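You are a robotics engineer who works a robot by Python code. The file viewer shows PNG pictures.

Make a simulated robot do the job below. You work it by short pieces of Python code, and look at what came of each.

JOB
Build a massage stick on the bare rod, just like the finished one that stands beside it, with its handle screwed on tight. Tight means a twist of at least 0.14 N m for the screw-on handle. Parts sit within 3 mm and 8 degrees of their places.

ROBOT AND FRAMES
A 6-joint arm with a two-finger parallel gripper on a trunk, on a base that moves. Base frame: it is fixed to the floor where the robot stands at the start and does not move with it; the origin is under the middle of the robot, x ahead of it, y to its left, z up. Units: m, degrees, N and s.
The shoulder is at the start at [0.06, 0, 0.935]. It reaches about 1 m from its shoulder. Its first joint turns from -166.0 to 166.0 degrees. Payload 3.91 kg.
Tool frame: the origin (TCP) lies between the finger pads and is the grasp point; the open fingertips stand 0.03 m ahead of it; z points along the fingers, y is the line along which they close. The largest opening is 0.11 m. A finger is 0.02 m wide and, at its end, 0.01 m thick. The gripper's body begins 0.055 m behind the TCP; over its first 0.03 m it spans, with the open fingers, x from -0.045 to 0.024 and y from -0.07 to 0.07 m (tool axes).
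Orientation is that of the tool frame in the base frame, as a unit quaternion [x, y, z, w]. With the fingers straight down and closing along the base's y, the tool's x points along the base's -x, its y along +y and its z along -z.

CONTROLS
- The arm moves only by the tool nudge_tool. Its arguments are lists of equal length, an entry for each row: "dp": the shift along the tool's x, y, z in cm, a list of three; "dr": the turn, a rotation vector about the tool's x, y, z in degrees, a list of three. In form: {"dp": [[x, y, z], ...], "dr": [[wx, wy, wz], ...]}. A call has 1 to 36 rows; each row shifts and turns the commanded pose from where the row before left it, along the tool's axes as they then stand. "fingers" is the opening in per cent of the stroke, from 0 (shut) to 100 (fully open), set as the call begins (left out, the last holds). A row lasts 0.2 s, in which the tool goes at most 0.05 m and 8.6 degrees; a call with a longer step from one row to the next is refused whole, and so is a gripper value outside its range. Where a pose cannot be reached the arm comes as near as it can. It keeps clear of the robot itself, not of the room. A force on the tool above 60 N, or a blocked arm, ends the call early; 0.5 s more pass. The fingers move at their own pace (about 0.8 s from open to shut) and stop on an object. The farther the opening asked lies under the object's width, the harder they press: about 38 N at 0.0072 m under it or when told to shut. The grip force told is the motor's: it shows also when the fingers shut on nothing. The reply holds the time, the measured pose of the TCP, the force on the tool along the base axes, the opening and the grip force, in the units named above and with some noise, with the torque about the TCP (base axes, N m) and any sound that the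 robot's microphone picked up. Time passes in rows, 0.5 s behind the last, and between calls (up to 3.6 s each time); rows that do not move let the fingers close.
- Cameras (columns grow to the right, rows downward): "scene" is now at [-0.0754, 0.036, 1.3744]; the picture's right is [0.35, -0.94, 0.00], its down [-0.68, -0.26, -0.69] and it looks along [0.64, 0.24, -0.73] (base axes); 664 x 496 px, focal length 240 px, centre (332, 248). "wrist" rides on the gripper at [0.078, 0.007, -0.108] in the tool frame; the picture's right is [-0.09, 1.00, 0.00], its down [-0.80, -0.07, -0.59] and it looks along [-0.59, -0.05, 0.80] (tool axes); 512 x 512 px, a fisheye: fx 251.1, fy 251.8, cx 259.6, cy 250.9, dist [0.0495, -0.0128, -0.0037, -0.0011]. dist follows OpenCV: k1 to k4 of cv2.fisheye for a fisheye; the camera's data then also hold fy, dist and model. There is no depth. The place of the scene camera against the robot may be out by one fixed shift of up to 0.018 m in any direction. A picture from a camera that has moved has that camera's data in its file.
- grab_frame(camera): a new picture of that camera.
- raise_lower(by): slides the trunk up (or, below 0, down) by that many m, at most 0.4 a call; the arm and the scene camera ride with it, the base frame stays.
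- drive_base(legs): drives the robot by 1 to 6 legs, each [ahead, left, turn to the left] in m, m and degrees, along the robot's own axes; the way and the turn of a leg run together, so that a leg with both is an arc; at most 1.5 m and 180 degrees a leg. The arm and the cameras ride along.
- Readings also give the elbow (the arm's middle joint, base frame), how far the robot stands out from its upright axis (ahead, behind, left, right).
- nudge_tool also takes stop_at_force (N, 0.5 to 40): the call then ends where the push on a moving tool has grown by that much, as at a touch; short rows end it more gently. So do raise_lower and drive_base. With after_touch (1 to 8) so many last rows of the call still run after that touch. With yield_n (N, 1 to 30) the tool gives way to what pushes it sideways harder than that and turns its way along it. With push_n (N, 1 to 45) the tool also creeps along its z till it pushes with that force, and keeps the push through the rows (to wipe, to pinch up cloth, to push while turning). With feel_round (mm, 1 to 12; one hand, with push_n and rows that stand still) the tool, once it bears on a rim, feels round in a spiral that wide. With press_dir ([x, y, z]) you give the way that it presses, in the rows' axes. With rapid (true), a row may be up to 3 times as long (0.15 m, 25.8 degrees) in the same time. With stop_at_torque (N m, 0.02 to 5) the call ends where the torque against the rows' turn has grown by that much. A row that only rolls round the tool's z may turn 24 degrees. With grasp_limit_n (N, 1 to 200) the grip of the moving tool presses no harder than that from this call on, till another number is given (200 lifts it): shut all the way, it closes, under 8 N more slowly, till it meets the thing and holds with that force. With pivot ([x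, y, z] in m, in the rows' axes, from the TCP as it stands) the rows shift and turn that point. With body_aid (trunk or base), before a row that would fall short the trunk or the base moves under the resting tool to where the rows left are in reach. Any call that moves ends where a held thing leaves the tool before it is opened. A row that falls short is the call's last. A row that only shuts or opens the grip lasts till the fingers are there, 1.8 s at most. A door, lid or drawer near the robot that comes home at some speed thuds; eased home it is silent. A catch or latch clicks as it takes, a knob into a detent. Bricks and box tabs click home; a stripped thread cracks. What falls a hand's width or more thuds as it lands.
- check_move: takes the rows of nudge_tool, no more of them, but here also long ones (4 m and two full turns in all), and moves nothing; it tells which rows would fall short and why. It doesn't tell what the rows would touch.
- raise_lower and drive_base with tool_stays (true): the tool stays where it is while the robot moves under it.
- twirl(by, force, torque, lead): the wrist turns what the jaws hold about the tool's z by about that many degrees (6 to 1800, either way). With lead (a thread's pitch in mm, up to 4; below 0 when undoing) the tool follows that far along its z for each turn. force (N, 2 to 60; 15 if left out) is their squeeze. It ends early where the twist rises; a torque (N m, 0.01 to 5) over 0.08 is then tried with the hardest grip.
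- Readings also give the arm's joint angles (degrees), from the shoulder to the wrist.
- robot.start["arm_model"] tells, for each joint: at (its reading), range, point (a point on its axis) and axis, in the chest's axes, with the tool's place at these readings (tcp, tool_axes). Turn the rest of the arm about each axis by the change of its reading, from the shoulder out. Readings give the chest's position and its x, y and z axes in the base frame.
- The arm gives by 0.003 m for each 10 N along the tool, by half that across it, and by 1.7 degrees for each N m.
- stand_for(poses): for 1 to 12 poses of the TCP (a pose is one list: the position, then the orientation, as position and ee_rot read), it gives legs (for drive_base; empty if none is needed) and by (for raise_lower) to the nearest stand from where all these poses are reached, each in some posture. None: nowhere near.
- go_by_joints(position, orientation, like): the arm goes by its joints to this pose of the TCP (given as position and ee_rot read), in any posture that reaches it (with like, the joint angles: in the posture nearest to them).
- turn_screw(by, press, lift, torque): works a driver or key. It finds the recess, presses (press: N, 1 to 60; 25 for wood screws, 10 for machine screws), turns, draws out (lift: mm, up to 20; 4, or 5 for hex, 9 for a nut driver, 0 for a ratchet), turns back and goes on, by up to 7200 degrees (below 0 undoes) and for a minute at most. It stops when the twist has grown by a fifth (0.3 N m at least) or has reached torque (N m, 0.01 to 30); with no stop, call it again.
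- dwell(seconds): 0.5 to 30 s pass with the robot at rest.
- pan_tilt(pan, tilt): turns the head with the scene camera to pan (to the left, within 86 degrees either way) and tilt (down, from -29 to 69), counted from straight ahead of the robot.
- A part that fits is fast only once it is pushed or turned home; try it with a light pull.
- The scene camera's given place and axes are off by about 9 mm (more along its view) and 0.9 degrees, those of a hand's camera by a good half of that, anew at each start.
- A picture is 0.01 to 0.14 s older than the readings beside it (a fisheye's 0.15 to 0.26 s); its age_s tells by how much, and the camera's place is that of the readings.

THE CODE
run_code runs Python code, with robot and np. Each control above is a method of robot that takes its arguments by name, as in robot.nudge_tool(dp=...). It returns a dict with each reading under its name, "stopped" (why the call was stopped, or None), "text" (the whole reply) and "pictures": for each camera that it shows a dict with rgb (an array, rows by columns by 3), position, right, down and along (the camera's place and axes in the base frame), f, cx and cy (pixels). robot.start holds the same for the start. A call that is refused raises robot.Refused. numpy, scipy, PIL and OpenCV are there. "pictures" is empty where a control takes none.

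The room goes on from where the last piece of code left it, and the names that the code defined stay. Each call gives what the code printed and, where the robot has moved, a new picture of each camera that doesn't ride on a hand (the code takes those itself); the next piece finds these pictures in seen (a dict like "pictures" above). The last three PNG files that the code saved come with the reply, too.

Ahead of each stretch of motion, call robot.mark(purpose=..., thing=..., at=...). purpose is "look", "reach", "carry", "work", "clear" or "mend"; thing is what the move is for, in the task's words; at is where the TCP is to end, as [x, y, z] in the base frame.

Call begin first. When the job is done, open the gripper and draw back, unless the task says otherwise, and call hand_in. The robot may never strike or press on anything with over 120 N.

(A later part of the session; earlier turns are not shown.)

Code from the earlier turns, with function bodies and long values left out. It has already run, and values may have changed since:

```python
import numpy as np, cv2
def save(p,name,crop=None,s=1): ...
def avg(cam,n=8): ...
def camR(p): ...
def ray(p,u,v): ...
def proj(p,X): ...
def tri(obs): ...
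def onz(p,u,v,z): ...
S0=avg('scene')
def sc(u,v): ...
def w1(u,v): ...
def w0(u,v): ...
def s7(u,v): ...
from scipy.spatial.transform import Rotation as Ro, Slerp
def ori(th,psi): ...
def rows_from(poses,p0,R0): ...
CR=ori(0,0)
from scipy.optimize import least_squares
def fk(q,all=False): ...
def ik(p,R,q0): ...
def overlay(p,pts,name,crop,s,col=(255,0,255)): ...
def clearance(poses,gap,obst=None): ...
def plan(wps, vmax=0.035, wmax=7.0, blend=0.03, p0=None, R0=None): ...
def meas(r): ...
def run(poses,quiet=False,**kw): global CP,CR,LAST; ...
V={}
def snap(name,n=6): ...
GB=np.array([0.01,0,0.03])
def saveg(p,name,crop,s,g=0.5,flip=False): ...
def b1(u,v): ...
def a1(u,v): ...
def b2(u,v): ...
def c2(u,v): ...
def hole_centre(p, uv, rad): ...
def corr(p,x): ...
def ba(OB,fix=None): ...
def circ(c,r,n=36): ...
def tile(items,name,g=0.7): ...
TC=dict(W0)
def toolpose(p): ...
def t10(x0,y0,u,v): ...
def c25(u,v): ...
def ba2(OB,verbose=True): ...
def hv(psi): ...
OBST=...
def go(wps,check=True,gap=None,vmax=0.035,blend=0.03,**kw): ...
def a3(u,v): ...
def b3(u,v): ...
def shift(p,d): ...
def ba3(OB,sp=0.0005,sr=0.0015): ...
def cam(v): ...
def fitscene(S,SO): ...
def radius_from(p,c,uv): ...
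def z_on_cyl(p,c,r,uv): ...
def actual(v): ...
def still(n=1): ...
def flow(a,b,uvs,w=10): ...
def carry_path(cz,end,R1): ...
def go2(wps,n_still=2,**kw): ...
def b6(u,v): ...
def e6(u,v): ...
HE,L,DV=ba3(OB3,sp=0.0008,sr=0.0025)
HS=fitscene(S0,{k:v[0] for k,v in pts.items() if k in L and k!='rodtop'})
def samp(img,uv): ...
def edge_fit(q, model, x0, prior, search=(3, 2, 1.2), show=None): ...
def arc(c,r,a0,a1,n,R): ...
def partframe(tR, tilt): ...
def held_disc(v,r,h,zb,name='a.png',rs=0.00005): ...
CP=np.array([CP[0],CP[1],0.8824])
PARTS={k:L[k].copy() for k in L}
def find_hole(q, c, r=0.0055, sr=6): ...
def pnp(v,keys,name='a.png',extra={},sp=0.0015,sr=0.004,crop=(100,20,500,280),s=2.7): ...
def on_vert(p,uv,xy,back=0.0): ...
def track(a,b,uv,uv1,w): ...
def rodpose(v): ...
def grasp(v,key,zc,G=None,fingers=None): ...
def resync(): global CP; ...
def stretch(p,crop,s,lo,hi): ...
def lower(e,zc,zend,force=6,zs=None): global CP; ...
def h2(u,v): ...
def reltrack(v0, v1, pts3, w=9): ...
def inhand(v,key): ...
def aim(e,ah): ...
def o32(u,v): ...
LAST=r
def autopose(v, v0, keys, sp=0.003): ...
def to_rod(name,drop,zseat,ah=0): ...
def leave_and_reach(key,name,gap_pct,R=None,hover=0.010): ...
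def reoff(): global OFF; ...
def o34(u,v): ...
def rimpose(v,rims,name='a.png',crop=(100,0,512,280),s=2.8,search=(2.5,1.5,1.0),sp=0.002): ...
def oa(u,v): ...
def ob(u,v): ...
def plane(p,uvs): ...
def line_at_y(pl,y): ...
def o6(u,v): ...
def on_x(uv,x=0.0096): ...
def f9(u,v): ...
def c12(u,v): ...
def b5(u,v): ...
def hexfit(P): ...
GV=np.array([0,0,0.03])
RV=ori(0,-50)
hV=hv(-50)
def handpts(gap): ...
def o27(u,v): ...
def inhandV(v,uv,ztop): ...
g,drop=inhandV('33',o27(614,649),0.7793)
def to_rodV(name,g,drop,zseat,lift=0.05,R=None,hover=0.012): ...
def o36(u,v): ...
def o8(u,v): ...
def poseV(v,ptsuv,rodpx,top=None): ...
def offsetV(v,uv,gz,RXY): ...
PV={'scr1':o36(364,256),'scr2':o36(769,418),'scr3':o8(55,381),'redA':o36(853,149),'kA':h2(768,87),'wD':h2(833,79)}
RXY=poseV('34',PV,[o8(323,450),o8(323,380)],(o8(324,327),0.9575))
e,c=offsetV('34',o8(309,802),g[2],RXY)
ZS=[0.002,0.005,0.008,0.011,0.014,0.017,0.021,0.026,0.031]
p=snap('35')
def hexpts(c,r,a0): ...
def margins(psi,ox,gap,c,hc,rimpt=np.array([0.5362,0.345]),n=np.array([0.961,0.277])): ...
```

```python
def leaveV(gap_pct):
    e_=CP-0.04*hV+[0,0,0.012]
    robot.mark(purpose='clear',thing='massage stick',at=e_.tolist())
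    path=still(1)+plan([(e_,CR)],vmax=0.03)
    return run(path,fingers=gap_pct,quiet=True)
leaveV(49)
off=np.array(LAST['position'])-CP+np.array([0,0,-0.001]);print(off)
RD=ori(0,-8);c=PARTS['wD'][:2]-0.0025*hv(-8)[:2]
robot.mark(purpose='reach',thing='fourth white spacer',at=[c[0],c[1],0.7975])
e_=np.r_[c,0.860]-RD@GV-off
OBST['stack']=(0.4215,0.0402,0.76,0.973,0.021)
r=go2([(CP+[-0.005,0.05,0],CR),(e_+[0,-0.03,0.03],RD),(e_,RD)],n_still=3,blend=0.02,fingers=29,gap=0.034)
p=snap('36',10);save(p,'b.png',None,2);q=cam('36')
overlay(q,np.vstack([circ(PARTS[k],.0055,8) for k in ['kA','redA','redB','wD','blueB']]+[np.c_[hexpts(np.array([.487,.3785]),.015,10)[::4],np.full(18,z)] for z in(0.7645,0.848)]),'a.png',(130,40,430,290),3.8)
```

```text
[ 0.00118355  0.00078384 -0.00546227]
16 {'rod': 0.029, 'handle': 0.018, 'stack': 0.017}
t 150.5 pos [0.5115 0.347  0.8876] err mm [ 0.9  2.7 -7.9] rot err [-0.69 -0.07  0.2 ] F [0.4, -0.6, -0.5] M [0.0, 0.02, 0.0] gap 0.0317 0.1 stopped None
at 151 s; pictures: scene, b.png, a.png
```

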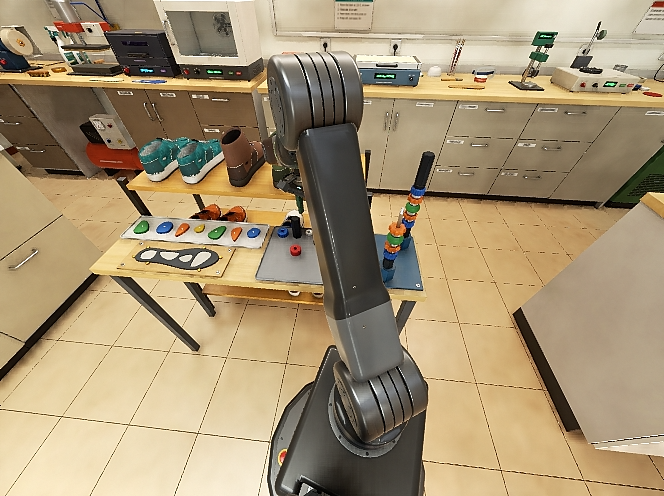

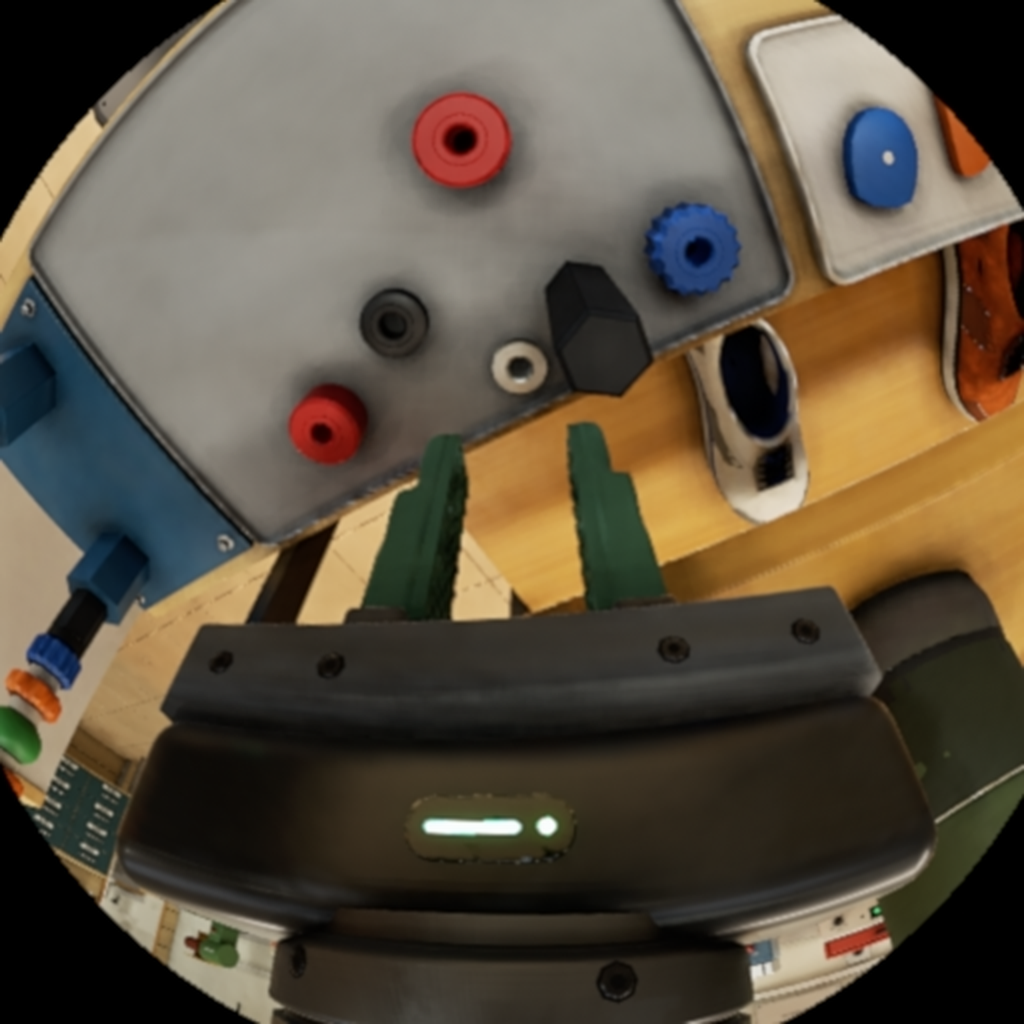

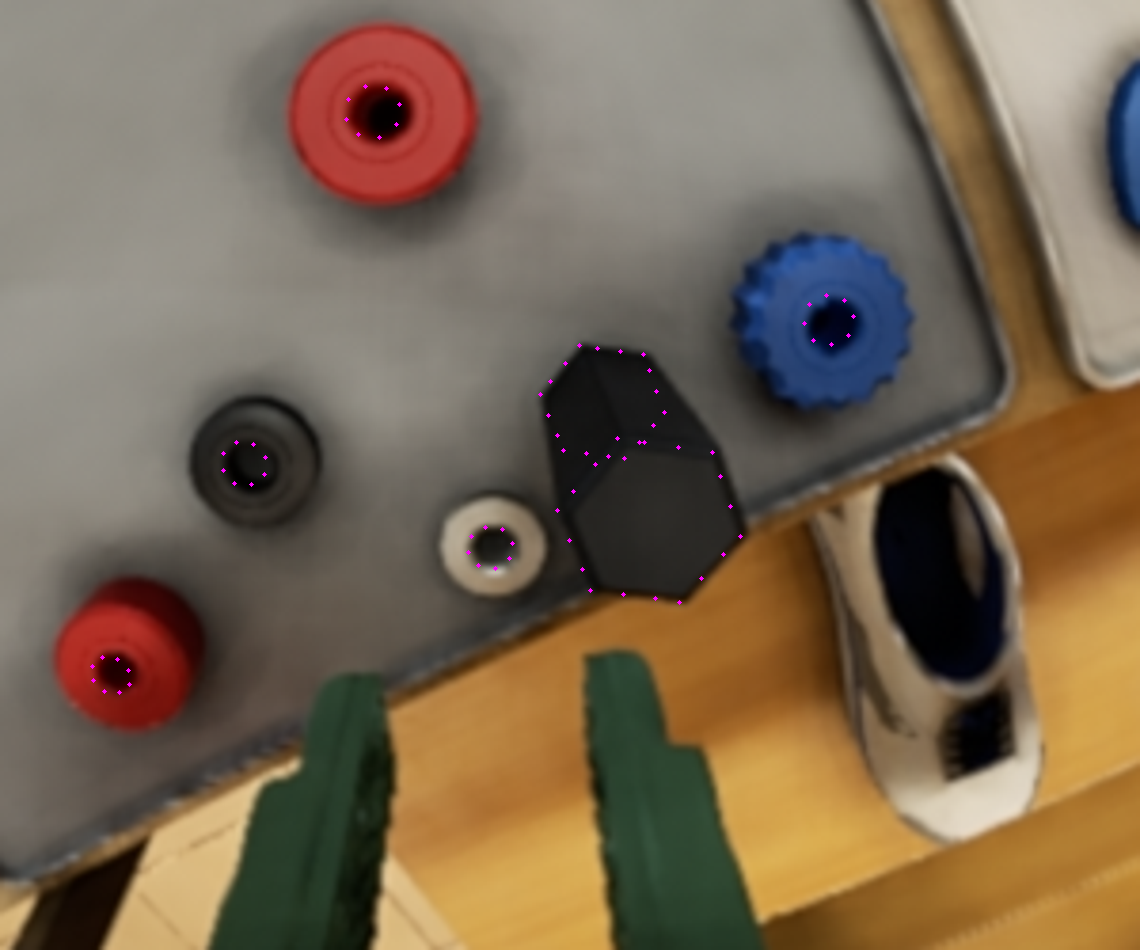

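```python
def o38(u,v): return np.array([130+u/3.8-.5,40+v/3.8-.5])
obs=pnp('36',[],extra={'redB':o38(380,113),'kA':o38(252,465),'redA':o38(115,674),'wD':o38(493,547),'blueB':o38(833,323),'scr1':h2(28,308),'scr2':h2(225,542)},sp=0.002)
q=cam('36')
ft=[onz(q,*o38(*uv),0.7645) for uv in((541,397),(584,345),(648,354))];print('foot',hexfit(ft))
for z in(0.846,0.848,0.85):
    tp_=[onz(q,*o38(*uv),z) for uv in((568,512),(625,442),(716,452),(746,537),(686,602),(596,592))];print(z,hexfit(tp_))
print('wD',onz(q,*o38(493,547),0.7731),'blueB',onz(q,*o38(833,323),0.7863),'kA',onz(q,*o38(252,465),0.7736))
print('rim foot',[np.round(onz(q,*o38(*uv),0.7645),4) for uv in((400,678),(560,597),(780,497))])
Pa=plane(q,[h2(670,565),h2(850,485),h2(1020,400)]);Pb=plane(corr(S0,HS),[(140,188),(250,196),(360,203)])
print('rack edge',line_at_y([Pa,Pb],0.345))
```

```text
pose fix [-0.6 -1.1  1.2] [-0.06  0.06 -0.15] {'redB': [-0.2, 0.3], 'kA': [-0.2, -0.1], 'redA': [0.9, 0.3], 'wD': [1.0, 0.2], 'blueB': [-0.0, -0.5], 'scr1': [-0.1, -0.2], 'scr2': [-0.6, -0.3]}
corner minus commanded corner mm [-1.   0.8 -7.1] rot [-0.66 -0.03  0.02]
foot (array([0.4872, 0.3782, 0.0157]), np.float64(10.3), np.float64(0.0002549120898369818))
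0.846 (array([0.488 , 0.3786, 0.0151]), np.float64(10.4), np.float64(0.0003584621828688299))
0.848 (array([0.4872, 0.3784, 0.0149]), np.float64(10.4), np.float64(0.00035360909501547526))
0.85 (array([0.4864, 0.3783, 0.0147]), np.float64(10.4), np.float64(0.00034875600716210265))
wD [0.51379812 0.34394602 0.7731    ] blueB [0.47231533 0.42894445 0.7863    ] kA [0.4785342  0.29324694 0.7736    ]
rim foot [array([0.5484, 0.3091, 0.7645]), array([0.5346, 0.3568, 0.7645]), array([0.5187, 0.4172, 0.7645])]
rack edge [0.55182192 0.88729577]
at 151 s; pictures: none, as the robot has not moved
```

```python
print('post top',tri([(cam('0'),h2(671,549)),(cam('6'),h2(943,190)),(cam('34'),h2(874,376)),(cam('35'),h2(960,441))]))
Pc=plane(cam('1'),[h2(722,515),h2(850,452),h2(1015,372)]);Pd=plane(cam('24'),[h2(845,594),h2(930,575),h2(1020,562)]);Pe=plane(cam('24'),[h2(885,672),h2(950,674),h2(1020,680)])
for nm,pl in (('1,36',[Pc,Pa]),('1,S',[Pc,Pb]),('1,24top',[Pc,Pd]),('1,24bot',[Pc,Pe]),('S,24bot',[Pb,Pe]),('36,24bot',[Pa,Pe])): print(nm,np.round(line_at_y(pl,0.345),3))
save(V['36'],'a.png',(300,130,512,400),4)
save(S0,'b.png',(200,120,400,260),5)
```

```text
post top (array([0.61534468, 0.16092085, 0.91787145]), [array([0.5, 0.7]), array([-0.5, -0.4]), array([-0.4, -0.9]), array([-0.6,  0.8])])
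1,36 [0.589 0.853]
1,S [0.651 0.817]
1,24top [0.574 0.862]
1,24bot [0.522 0.891]
S,24bot [0.54  0.896]
36,24bot [0.542 0.897]
at 151 s; pictures: a.png, b.png
```

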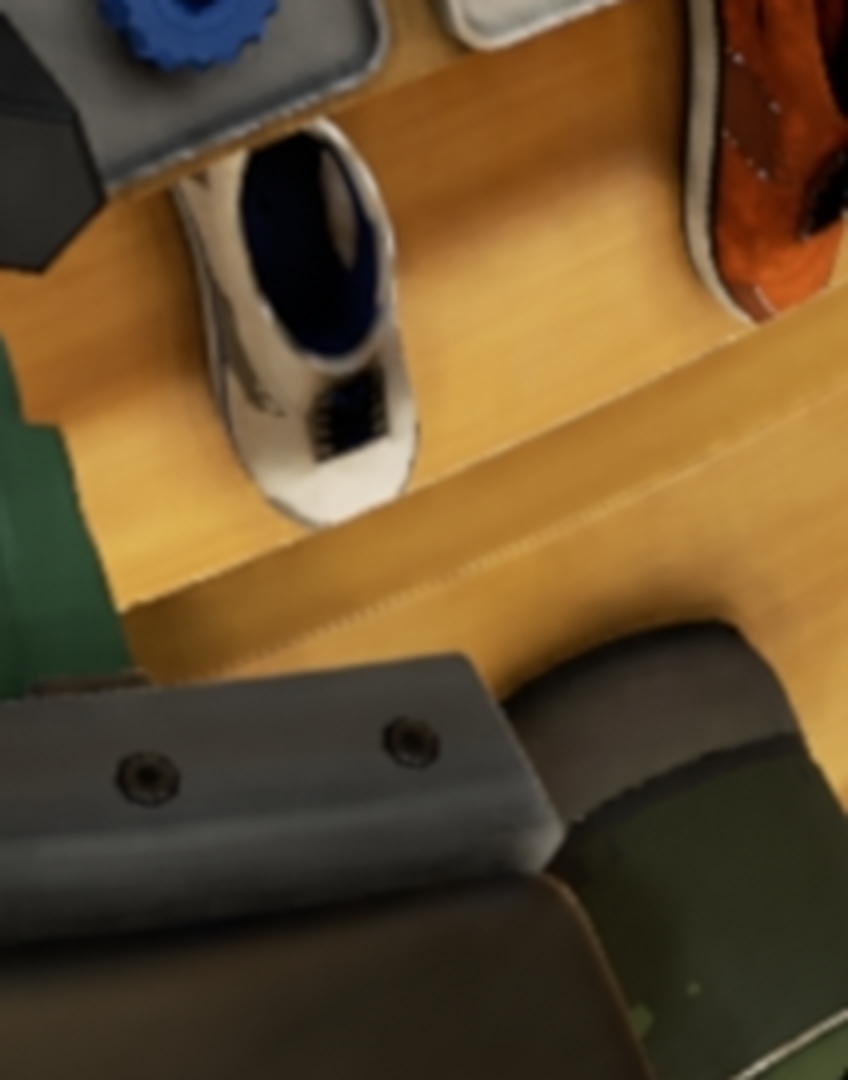

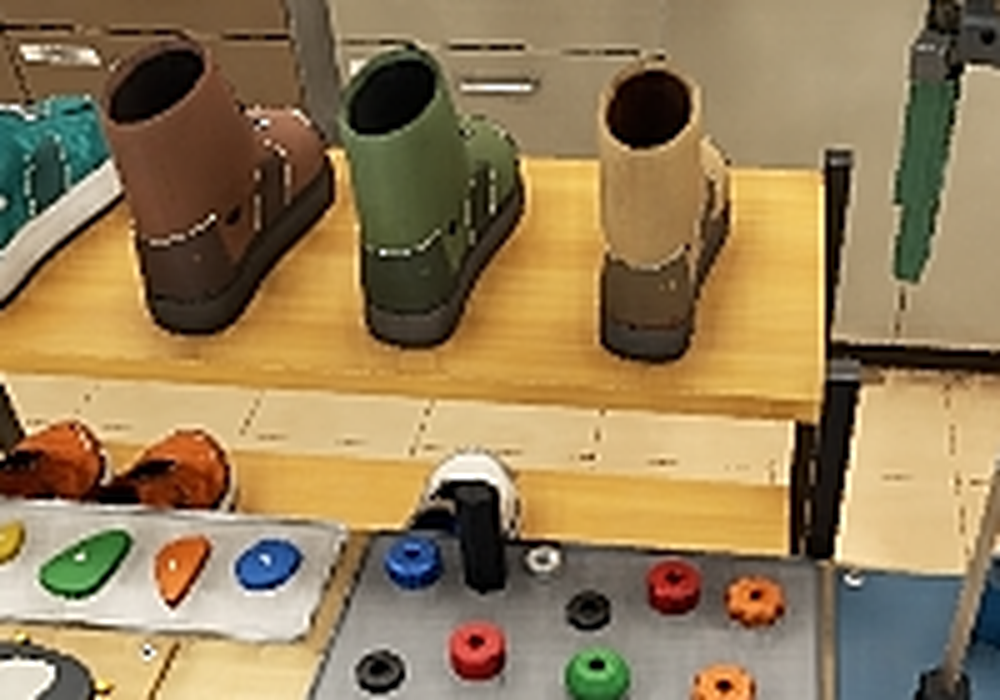

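```python
def a4(u,v): return np.array([300+u/4-.5,130+v/4-.5])
def s5(u,v): return np.array([200+u/5-.5,120+v/5-.5])
saveg(V['24'],'a.png',(400,260,512,360),6,0.7)
saveg(V['1'],'b.png',(340,160,512,290),5,0.8)
saveg(V['32'],'c.png',(400,280,512,420),6,0.7)
Sx=corr(S0,HS)
EB={'36':plane(cam('36'),[a4(130,608),a4(480,470),a4(840,288)]),'S':plane(Sx,[s5(20,373),s5(400,396),s5(790,420)])}
ET={'36':plane(cam('36'),[a4(190,680),a4(520,553),a4(840,392)]),'S':plane(Sx,[s5(20,352),s5(400,375),s5(800,397)])}
for y in(0.2,0.345,0.45): print(y,np.round(line_at_y(list(EB.values()),y),4),np.round(line_at_y(list(ET.values()),y),4))
```

```text
0.2 [0.594  0.8825] [0.5572 0.9265]
0.345 [0.5597 0.8782] [0.5502 0.9034]
0.45 [0.5349 0.8751] [0.5451 0.8866]
at 151 s; pictures: a.png, b.png, c.png
```

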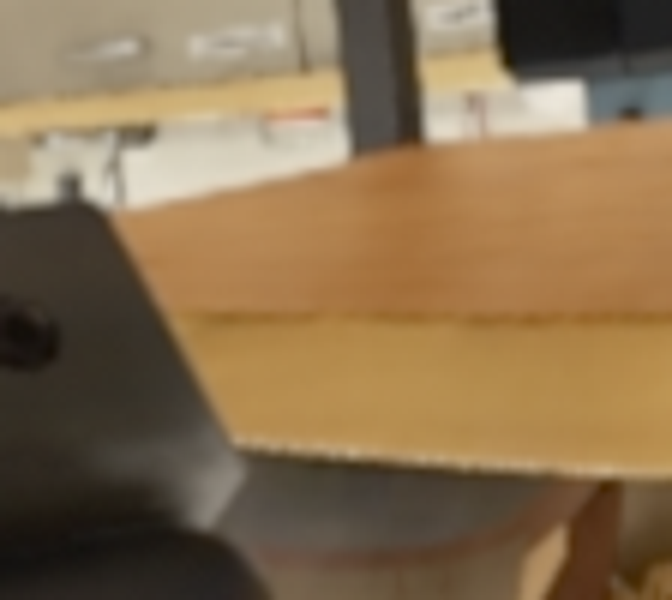

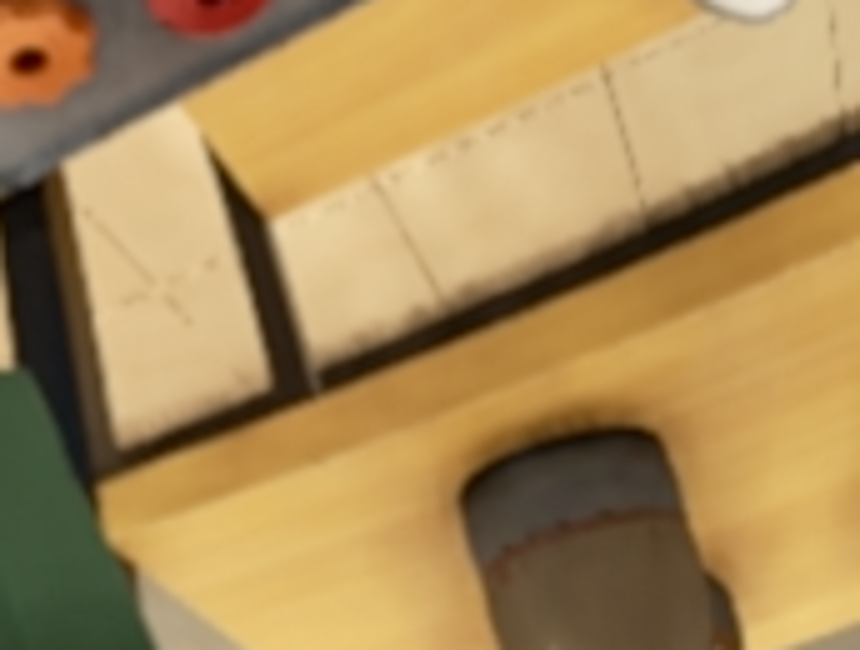

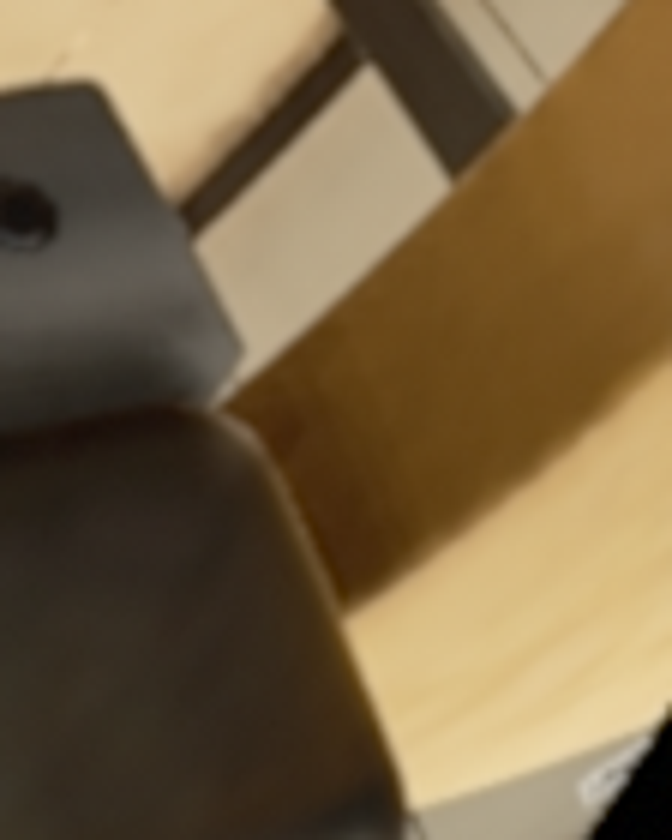

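```python
def cr(x0,y0,s): return lambda u,v:np.array([x0+u/s-.5,y0+v/s-.5])
A,B,C=cr(400,260,6),cr(340,160,5),cr(400,280,6)
bot=[(cam('36'),a4(130,608)),(cam('36'),a4(480,470)),(cam('36'),a4(840,288)),(Sx,s5(20,373)),(Sx,s5(790,420)),(cam('24'),A(200,317)),(cam('24'),A(650,318)),(cam('1'),B(100,483)),(cam('1'),B(500,320)),(cam('1'),B(850,165)),(cam('32'),C(230,400)),(cam('32'),C(620,10))]
top_=[(cam('36'),a4(520,553)),(cam('36'),a4(840,392)),(Sx,s5(20,352)),(Sx,s5(800,397)),(cam('24'),A(250,443)),(cam('24'),A(650,475)),(cam('1'),B(120,543)),(cam('1'),B(850,235)),(cam('32'),C(360,608)),(cam('32'),C(660,358))]
def f(x):
    res=[];u=np.array([-np.sin(x[1]),np.cos(x[1]),0])
    for obs_,z in((bot,x[2]),(top_,x[3])):
        for q_,uv in obs_:
            n=np.cross(u,np.array([x[0],0.345,z])-q_['position']);n/=np.linalg.norm(n);res.append(n@ray(q_,*uv)*250)
    return np.array(res)
s_=least_squares(f,[.56,.27,.88,.9],x_scale=.01);SH=s_.x;print(np.round(SH,4),np.degrees(SH[1]),np.round(s_.fun,1))
def shelf_gap(tcp,R,gap=0.034,xmin=-0.045):
    H=handpts(gap);H=H[H[:,0]>=xmin-1e-6] if xmin>-0.045 else H
    Q=tcp+H@R.T;n=np.array([np.cos(SH[1]),np.sin(SH[1])]);d=(np.array([SH[0],0.345])-Q[:,:2])@n
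    dz=np.maximum(np.maximum(Q[:,2]-SH[3],SH[2]-Q[:,2]),0);s2=np.where(dz>0,np.hypot(np.maximum(d,0),dz),d);k=s2.argmin();return round(s2[k]*1000,1),np.round(H[k],3)
for nm,c,psi,z in(('orB (done)',PARTS['orB'][:2],-50,0.7985),('wD',PARTS['wD'][:2]-0.0025*hv(-8)[:2],-8,0.7975),('wD',PARTS['wD'][:2],16,0.7975),('blueB',PARTS['blueB'][:2],-50,0.802),('kA',PARTS['kA'][:2],-50,0.796),('handle',np.array([.4872,.3784]),-50,0.85),('handle',np.array([.4872,.3784]),10,0.85)):
    print(nm,psi,shelf_gap(np.r_[c,z],ori(0,psi)))
```

```text
[0.5571 0.2627 0.8807 0.8993] 15.051177277035658 [ 0.5 -0.9  0.5  0.7 -0.1 -0.2 -0.   0.3  0.9  0.7 -0.1 -0.3 -0.7 -0.6
  0.8 -0.3 -0.1 -0.6 -1.3  1.3  0.2  0.7]
orB (done) -50 (np.float64(-13.4), array([-0.045,  0.072, -0.095]))
wD -8 (np.float64(-25.8), array([-0.045,  0.072, -0.095]))
wD 16 (np.float64(-4.7), array([-0.045, -0.072, -0.095]))
blueB -50 (np.float64(-23.8), array([-0.045,  0.072, -0.095]))
kA -50 (np.float64(5.2), array([-0.045,  0.072, -0.095]))
handle -50 (np.float64(5.7), array([-0.045,  0.048, -0.055]))
handle 10 (np.float64(9.6), array([-0.045,  0.072, -0.055]))
at 151 s; pictures: none, as the robot has not moved
```

```python
PARTS['wD'][:2]=[0.5139,0.3443];PARTS['blueB'][:2]=[0.4722,0.4290];HC=np.array([0.4872,0.3784])
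def finger_pts(gap):
    P=[]
    for s in(-1,1):
        for x in np.linspace(-.01,.01,11):
            for z in np.linspace(-.055,.03,86):
                for t in (0,0.0105 if z>0.002 else 0.0152): P.append([x,s*(gap/2+t),z])
    return np.array(P)
def hexdist(Q):
    d=Q[:,:2]-HC;N=np.array([[np.cos(a),np.sin(a)] for a in np.radians(40.4+60*np.arange(6))]);dr=(d@N.T).max(1)-0.013
    return np.where(Q[:,2]>0.848,np.hypot(np.maximum(dr,0),Q[:,2]-0.848),dr)
def test(th,psi,gap,oh,oy,c=PARTS['wD'],zc=0.7660):
    R=ori(th,psi);tcp=np.r_[c[:2],zc]+oh*hv(psi)+oy*R[:,1]-R@GB;Q=tcp+finger_pts(gap)@R.T
    dn=(np.array([0.5376,0.345])-Q[:,:2])@np.array([0.963,0.27]);rim=np.hypot(np.maximum(dn,0),np.maximum(Q[:,2]-0.769,0)).min()
    B=tcp+handpts(gap)@R.T
    return 'handle %.1f body %.1f rim %.1f shelf %.1f'%(hexdist(Q).min()*1000,hexdist(B[handpts(gap)[:,2]<-0.054]).min()*1000,rim*1000,min(shelf_gap(tcp+[0,0,dz],R,gap)[0] for dz in(0,.02,.04))),tcp
q0=np.array(LAST['joint angles'])
for th in(45,):
    for psi in(35,40,45,50,55,60):
        t,tcp=test(th,psi,0.032,-0.001,-0.0015);qq=ik(tcp,ori(th,psi),np.array([-43,35,0,100,0,-15,0]));print(th,psi,t,np.round(qq))
print(q0)
qt=corr(TC,HE);print('housing half width',[np.round(on_x(h2(*uv),0.024),3) for uv in((118,850),(935,835),(200,627),(833,590))])
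```

```text
45 35 handle 1.1 body 16.3 rim 8.6 shelf 37.7 [-44.  43.   0.  98.  47.  -9. -40.]
45 40 handle 2.8 body 19.6 rim 7.2 shelf 31.1 [-45.  44.  -0. 102.  16. -12. -12.]
45 45 handle 2.7 body 21.6 rim 5.7 shelf 24.5 [-43.  45.  -0. 106.  -5. -16.   4.]
45 50 handle 2.3 body 23.6 rim 4.3 shelf 18.0 [-40.  45.  -0. 108. -21. -19.  13.]
45 55 handle 1.8 body 25.5 rim 3.0 shelf 11.7 [-38.  46.   0. 109. -35. -22.  20.]
45 60 handle 1.0 body 27.2 rim 1.7 shelf 5.7 [-35.  46.   0. 109. -47. -25.  26.]
[-44.2  42.7   0.   71.1  -0.4  66.4  52.3]
housing half width [array([ 0.024, -0.05 , -0.099]), array([ 0.024,  0.052, -0.099]), array([ 0.024, -0.053, -0.057]), array([ 0.024,  0.054, -0.058])]
at 151 s; pictures: none, as the robot has not moved
```

```python
RD=ori(45,43);hD=hv(43)
tp,tR=actual('36');off=tp-CP;print(off)
_,tcpD=test(45,43,0.032,-0.001,-0.0015)
W1=tcpD-0.052*hD+[0,0,0.055]-off;W2=tcpD-0.024*hD+[0,0,0.020]-off
def ease(n): 
    t=np.arange(1,n+1)/n;return t*t*(3-2*t)*0.6+t*0.4
qa=ik(CP,CR,np.array(LAST['joint angles']));qb=ik(W1,RD,np.array([-43,35,0,100,0,-15,0]));print(np.round(qa),np.round(qb))
n=13;tt=np.arange(1,n+1)/n;tt=np.where(tt<0.2,tt**2/0.4,tt-0.1)/0.9
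path=[fk(qa+(qb-qa)*t) for t in tt]
path[-1]=(W1,RD)
path+=[(W1+(W2-W1)*t,RD) for t in(0.4,0.72,0.92,1,1,1,1)]
def report(path,gap):
    out=[]
    for p_,R_ in path:
        P=p_+off;Q=P+np.vstack([finger_pts(gap)[::7],handpts(gap)])@R_.T
        d=(np.array([SH[0],0.345])-Q[:,:2])@np.array([np.cos(SH[1]),np.sin(SH[1])])
        out.append((round(hexdist(Q).min()*1000),shelf_gap(P,R_,gap)[0],round(d[Q[:,2]>0.9].min()*1000),round(Q[:,2].min(),3)))
    return out
for o in report(path,0.032): print([float(x) for x in o],end=' ')
dp,dr=rows_from(path,CP,CR);print('\n',np.round(np.linalg.norm(dp,axis=1),1),np.round(np.linalg.norm(dr,axis=1),1));print(robot.check_move(dp=dp,dr=dr)['text'])
q=qa
for p_,R_ in path[:17]: q=ik(p_,R_,q);print(np.round(q[4:]).tolist(),end=' ')
```

```text
[-0.00101355  0.00112857 -0.00706544]
[-44.  42.   0.  71.   0.  67.  52.] [-44.  32.  -0. 112.   3.  -9.  -3.]
[9.0, 24.8, -22.0, 0.856] [4.0, 26.5, -18.0, 0.849] [0.0, 30.3, -9.0, 0.839] [-2.0, 27.7, 1.0, 0.829] [-4.0, 27.0, 13.0, 0.821] [-3.0, 28.1, 26.0, 0.815] [-1.0, 30.0, 30.0, 0.81] [1.0, 33.3, 35.0, 0.808] [4.0, 38.1, 39.0, 0.807] [8.0, 44.5, 44.0, 0.808] [13.0, 52.7, 52.0, 0.81] [19.0, 63.2, 62.0, 0.815] [29.0, 75.9, 73.0, 0.821] [20.0, 63.5, 63.0, 0.807] [15.0, 55.2, 64.0, 0.796] [12.0, 50.3, 67.0, 0.789] [11.0, 48.3, 65.0, 0.786] [11.0, 48.3, 65.0, 0.786] [11.0, 48.3, 65.0, 0.786] [11.0, 48.3, 65.0, 0.786] 
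 [0.2 0.6 0.9 0.9 0.8 0.7 0.6 0.6 0.7 0.8 0.9 1.  1.2 1.8 1.4 0.9 0.4 0.
 0.  0. ] [1.1 3.4 5.5 5.9 5.9 5.8 5.8 5.8 5.8 5.8 5.8 5.8 5.8 0.  0.  0.  0.  0.
 0.  0. ]
every row is in reach
[0.0, 66.0, 51.0] [0.0, 62.0, 48.0] [0.0, 56.0, 44.0] [1.0, 49.0, 39.0] [1.0, 43.0, 35.0] [1.0, 36.0, 30.0] [1.0, 30.0, 25.0] [2.0, 23.0, 21.0] [2.0, 17.0, 16.0] [2.0, 10.0, 11.0] [3.0, 4.0, 7.0] [3.0, -3.0, 2.0] [3.0, -9.0, -3.0] [3.0, -11.0, -2.0] [2.0, -12.0, -2.0] [2.0, -13.0, -2.0] [2.0, -13.0, -2.0]
at 151 s; pictures: scene
```

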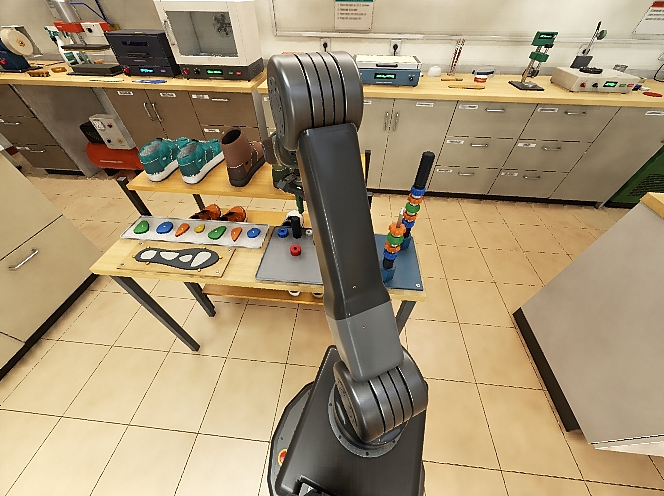

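```python
def wristpath(qa,qb,tips,ts,G=GV):
    # wrist joints run evenly; shoulder and elbow put the fingertips on the given points
    out=[];q=qa.copy()
    for t,tip in zip(ts,tips):
        w=qa[4:]+(qb[4:]-qa[4:])*t
        def f(x):
            p_,R_=fk(np.r_[x[0],x[1],0,x[2],w]);return (p_+R_@G-tip)*100
        x=least_squares(f,q[[0,1,3]]).x;q=np.r_[x[0],x[1],0,x[2],w];out.append(fk(q))
    return out
def bez(P,t):
    P=[np.array(p_,float) for p_ in P]
    while len(P)>1: P=[(1-t)*a+t*b for a,b in zip(P[:-1],P[1:])]
    return P[0]
t0=CP+CR@GV;t1=W1+RD@GV
n=12;tt=np.arange(1,n+1)/n;tt=np.where(tt<0.2,tt**2/0.4,tt-0.1)/0.9
path=wristpath(qa,qb,[bez([t0,t0+[-0.02,-0.035,0.005],t1+[-0.005,-0.005,0.03],t1],t) for t in tt],tt);path[-1]=(W1,RD)
path+=[(W1+(W2-W1)*t,RD) for t in(0.3,0.6,0.85,1,1,1,1)]
for o in report(path,0.032): print([float(x) for x in o],end=' ')
dp,dr=rows_from(path,CP,CR);print('\n',np.round(np.linalg.norm(dp,axis=1),1),np.round(np.linalg.norm(dr,axis=1),1));t=robot.check_move(dp=dp,dr=dr)['text'];print(t)
print(clearance(path,0.032))
```

```text
[11.0, 26.8, -20.0, 0.858] [13.0, 34.1, -9.0, 0.858] [16.0, 44.5, 8.0, 0.856] [21.0, 52.9, 26.0, 0.854] [24.0, 60.3, 44.0, 0.852] [27.0, 67.2, 58.0, 0.849] [29.0, 71.2, 62.0, 0.846] [29.0, 72.8, 65.0, 0.843] [28.0, 74.1, 68.0, 0.838] [27.0, 75.2, 70.0, 0.833] [28.0, 76.0, 72.0, 0.828] [29.0, 75.9, 73.0, 0.821] [21.0, 66.4, 66.0, 0.81] [17.0, 58.2, 67.0, 0.8] [13.0, 52.0, 69.0, 0.791] [11.0, 48.3, 65.0, 0.786] [11.0, 48.3, 65.0, 0.786] [11.0, 48.3, 65.0, 0.786] [11.0, 48.3, 65.0, 0.786] 
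 [0.3 0.8 1.1 1.  0.9 0.8 0.7 0.6 0.6 0.7 0.8 0.9 1.3 1.3 1.1 0.7 0.  0.
 0. ] [1.3 4.1 6.3 6.5 6.5 6.5 6.4 6.3 6.2 6.1 6.1 6.  0.  0.  0.  0.  0.  0.
 0. ]
every row is in reach
{'rod': np.float64(0.099), 'model': np.float64(0.174), 'handle': np.float64(0.01), 'redB': np.float64(0.044), 'blueB': np.float64(0.068), 'sock': np.float64(0.125), 'redA': np.float64(0.041), 'stack': np.float64(0.093)}
at 151 s; pictures: scene
```

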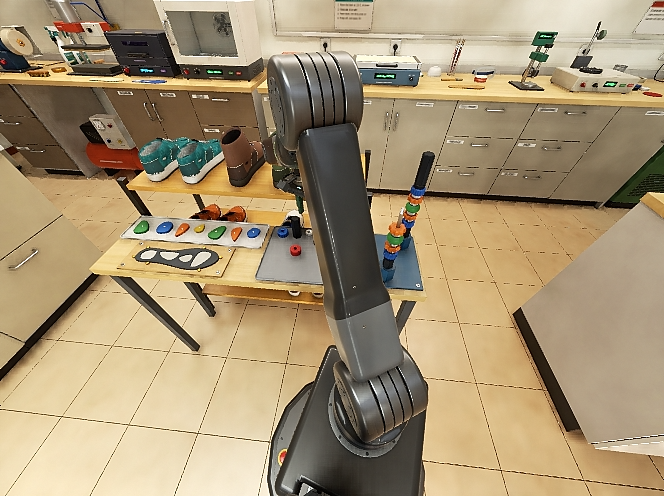

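```python
robot.mark(purpose='reach',thing='fourth white spacer',at=tcpD.tolist())
r=run(path);print(r['joint angles'])
p=snap('37',10);save(p,'b.png',None,2);q=cam('37')
overlay(q,np.vstack([circ(PARTS[k],.0055,8) for k in ['kA','redA','redB','wD','blueB']]+[np.c_[hexpts(HC,.015,10.4)[::4],np.full(18,z)] for z in(0.7645,0.848)]),'a.png',(130,60,470,310),3.4)
```

```text
t 154.4 pos [0.4874 0.3164 0.816 ] err mm [ 0.1  1.  -5.3] rot err [-0.53  0.16  0.37] F [-0.2, -0.3, -0.6] M [0.02, 0.02, 0.0] gap 0.0317 0.0 stopped None
[-43.6, 40.1, 0.0, 108.3, 1.8, -13.0, -1.8]
at 154 s; pictures: scene, b.png, a.png
```

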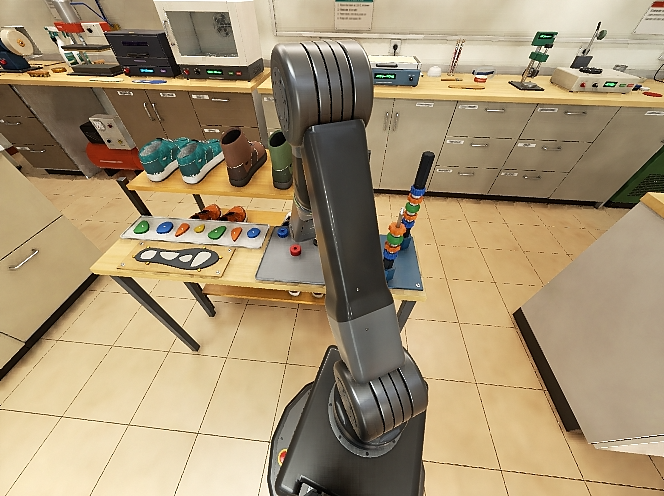

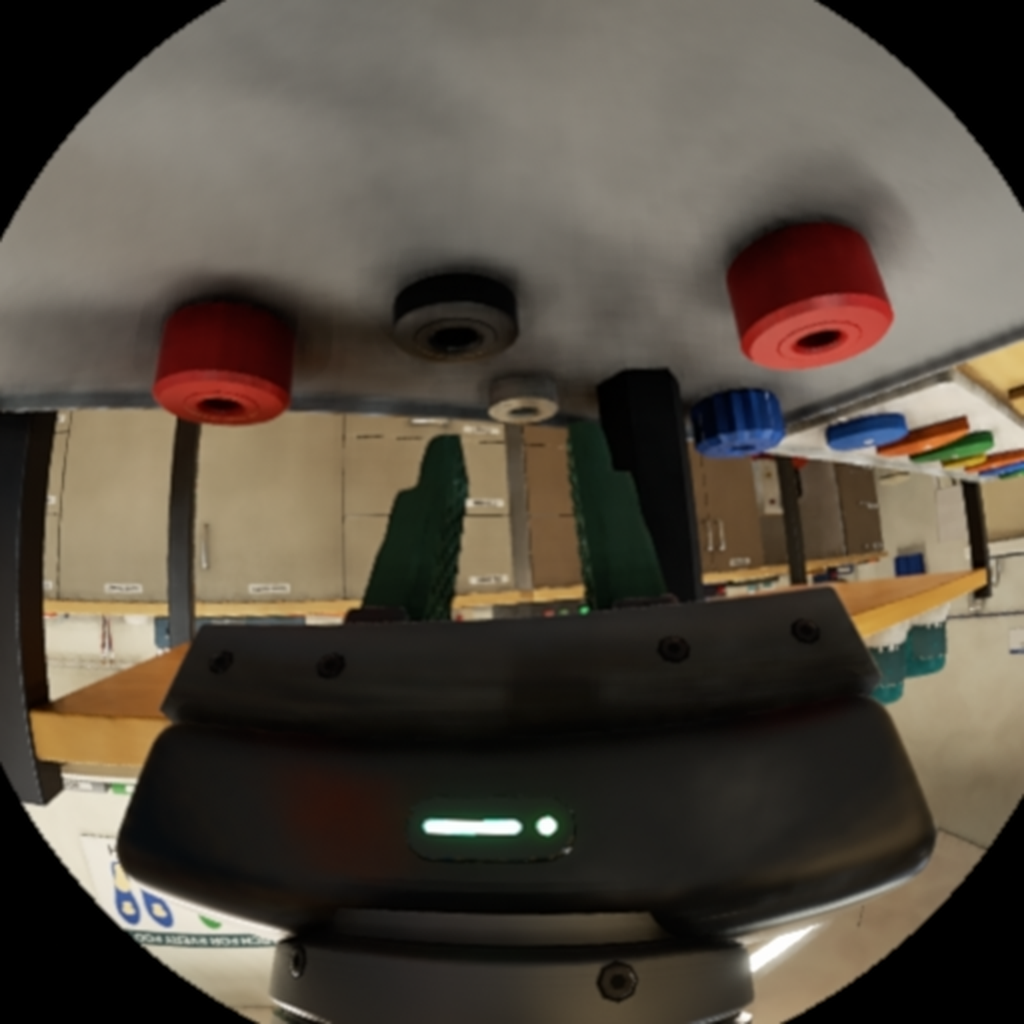

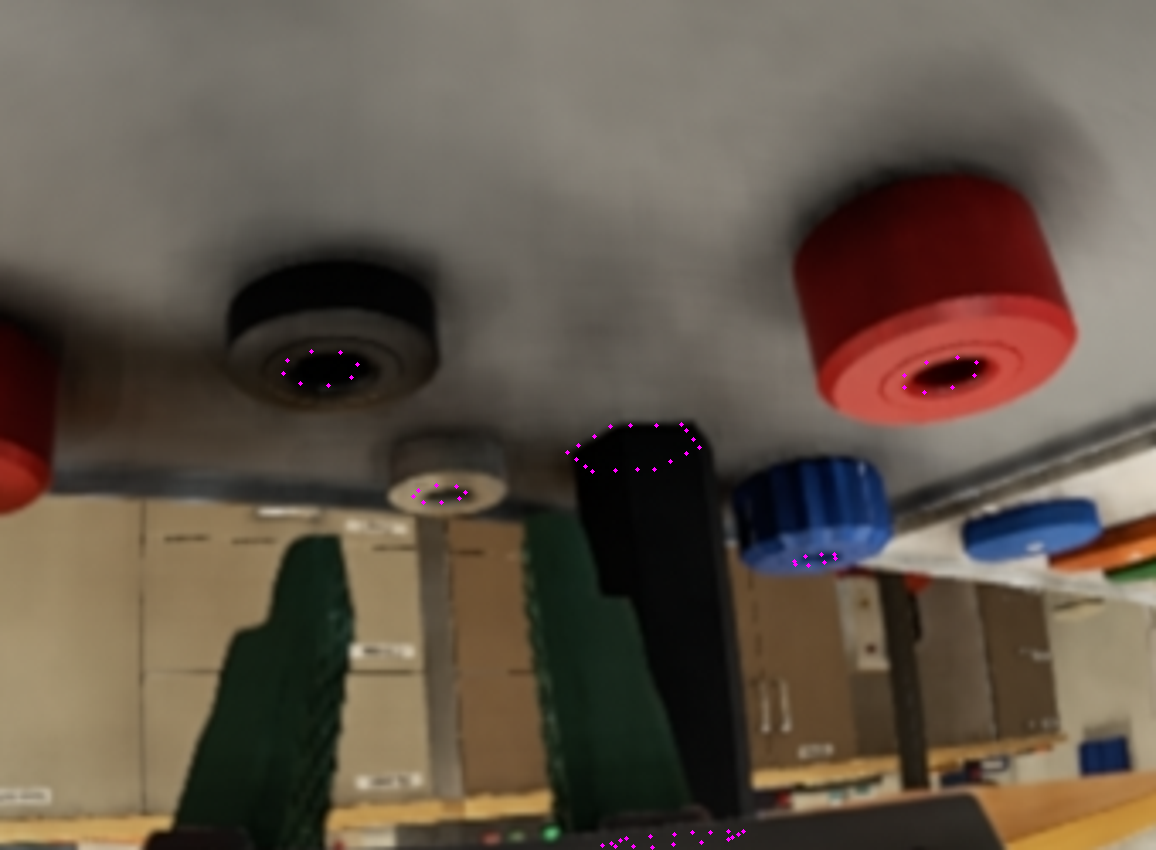

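```python
print('redA',[np.round(onz(cam(v),*uv,0.7859),4) for v,uv in(('36',o38(115,674)),('32',o27(745,373)),('33',o27(755,414)))],PARTS['redA'])
PARTS['redA'][:2]=np.mean([onz(cam(v),*uv,0.7859)[:2] for v,uv in(('36',o38(115,674)),('32',o27(745,373)),('33',o27(755,414)))],0)
O=cr(130,60,3.4)
obs=pnp('37',[],extra={'kA':O(333,370),'wD':O(448,495),'blueB':O(821,560),'redB':O(950,373),'redA':h2(220,405)},sp=0.002)
rimpose('37',[('redB',0.017,0,.0002),('redA',0.017,0,.0002),('wD',0.0126,0,.0001),('kA',0.0151,-0.0003,.0002)],crop=(60,90,470,260),s=2.8)
q=cam('37');print('wD',onz(q,*O(448,495),0.7731),'handle foot',[np.round(onz(q,*O(*uv),0.7645),4) for uv in((574,451),(620,424),(697,420))],np.round(hexpts(HC,.015,10.4)[::12],4))
tp,tR=actual('37');print(tp+tR@GB,np.round((tcpD+RD@GB-tp-tR@GB)*1000,1))
```

```text
redA [array([0.5174, 0.2419, 0.7859]), array([0.5172, 0.2428, 0.7859]), array([0.517 , 0.2431, 0.7859])] [0.51801497 0.2427486  0.78588373]
pose fix [ 1.  -1.7  0.6] [-0.13  0.25 -0.12] {'kA': [0.3, -0.5], 'wD': [0.3, -0.1], 'blueB': [0.1, -0.1], 'redB': [-0.5, 0.4], 'redA': [-0.8, 0.2]}
corner minus commanded corner mm [-0.7 -0.4 -5.9] rot [-0.61  0.39  0.22]
rim fix [-0.09  0.5  -0.57] [-0.09 -0.28 -0.08] dr [-0.2   0.15  0.08  0.56] sd [0.17 0.19 0.09] rms 0.25 | corner-cmd [-0.4 -0.1 -6.1] rot [-0.7   0.12  0.14]
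wD [0.51431177 0.34428755 0.7731    ] handle foot [array([0.4965, 0.3657, 0.7645]), array([0.4811, 0.3628, 0.7645]), array([0.47  , 0.3743, 0.7645])] [[0.502  0.3811]
 [0.4922 0.3925]
 [0.4775 0.3898]
 [0.4724 0.3757]
 [0.4822 0.3643]
 [0.4969 0.367 ]]
[0.49722174 0.32492689 0.78698546] [ 17.   17.6 -21. ]
at 154 s; pictures: a.png
```

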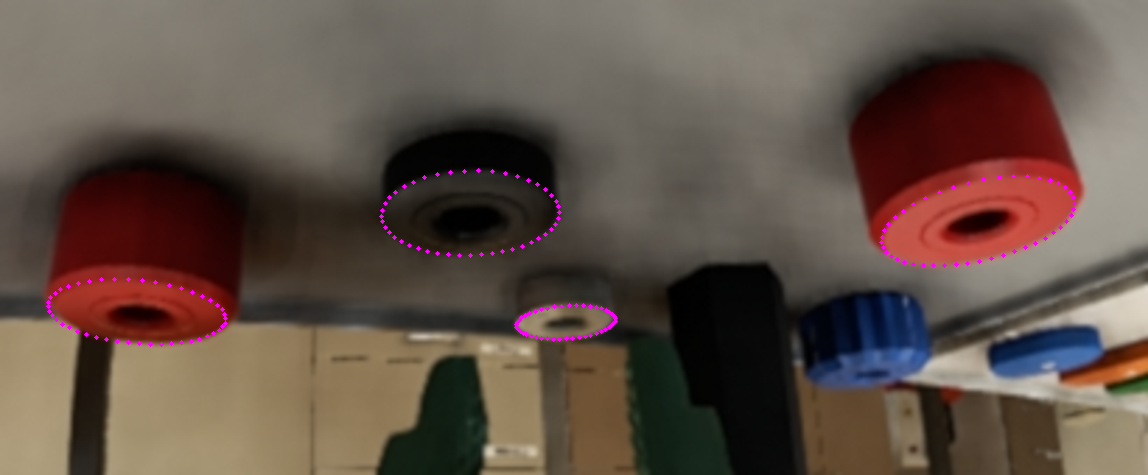

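```python
PARTS['wD'][:2]=[0.5142,0.3443]
goal=np.r_[PARTS['wD'][:2],0.7662]-0.001*hD-0.0014*RD[:,1];d=goal-(tp+tR@GB);lat=(d@RD[:,1])*RD[:,1];print(d,lat)
r=go2([(CP+lat+(d-lat)*0.3,RD),(CP+d,RD)],n_still=2,vmax=0.006,blend=0.003,stop_at_force=3)
p=snap('38',10);saveg(p,'a.png',(200,170,380,310),6,0.5)
```

```text
[ 0.01720171  0.01766722 -0.02078546] [-0.0008112   0.00086991  0.        ]
10 {'handle': 0.003, 'redB': 0.032, 'redA': 0.036}
t 156.7 pos [0.5042 0.3339 0.7935] err mm [-0.3  0.9 -7.1] rot err [-0.53  0.16  0.37] F [-0.2, -0.1, -0.1] M [-0.02, 0.03, -0.01] gap 0.0317 0.0 stopped None
at 157 s; pictures: scene, a.png
```

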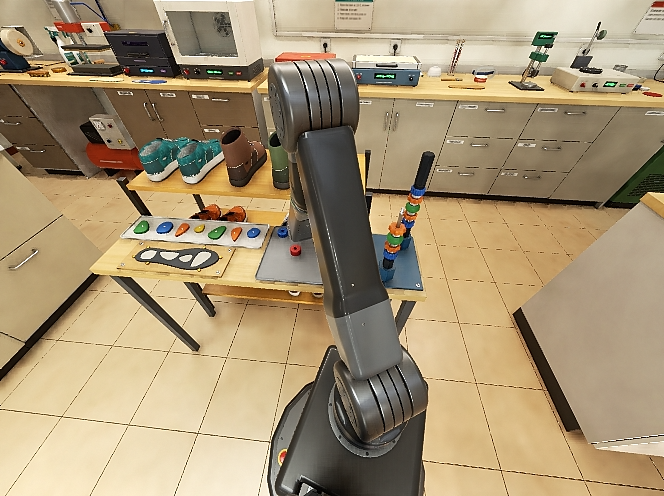

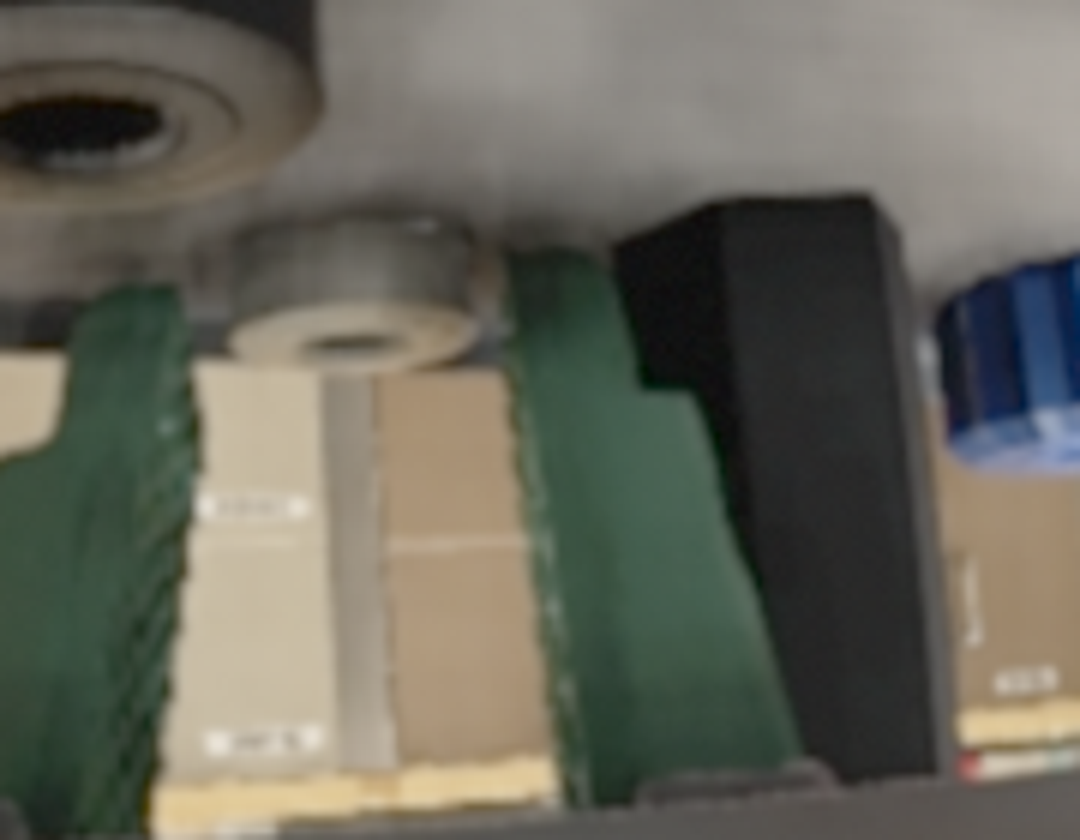

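```python
r=run(still(1),fingers=0)
p=snap('39',8)
obs=pnp('39',['redA','redB'],sp=0.002)
rimpose('39',[('redB',0.0168,0,.0001),('redA',0.0171,0,.0001),('kA',0.0156,-0.0003,.0002),('kA',0.0095,0,.0005)],crop=(0,90,512,280),s=2.3,search=(4,2,1.5,1))
ah,drop=inhand('39','wD')
saveg(p,'b.png',(200,170,380,310),6,0.5)
```

```text
t 157.5 pos [0.5046 0.334  0.7937] err mm [ 0.1  1.  -6.9] rot err [-0.62  0.24  0.25] F [0.3, -0.1, -0.2] M [0.01, -0.03, 0.0] gap 0.0236 37.9 stopped None
pose fix [ 0.8 -1.4  1. ] [ 0.04  0.04 -0.06] {'redA': [-0.0, -0.0], 'redB': [-0.0, 0.0]}
corner minus commanded corner mm [-0.5 -0.5 -6.8] rot [-0.52  0.32  0.3 ]
rim fix [-1.94  1.78  0.06] [-0.36 -0.28 -0.93] dr [-0.2  -0.03  0.28  0.77] sd [0.11 0.12 0.1 ] rms 0.18 | corner-cmd [-0.7 -0.9 -6.8] rot [-0.89  0.04 -0.63]
part in hand: ahead 1.65 side 1.72, hangs 0.98 mm
at 158 s; pictures: scene, a.png, b.png
```

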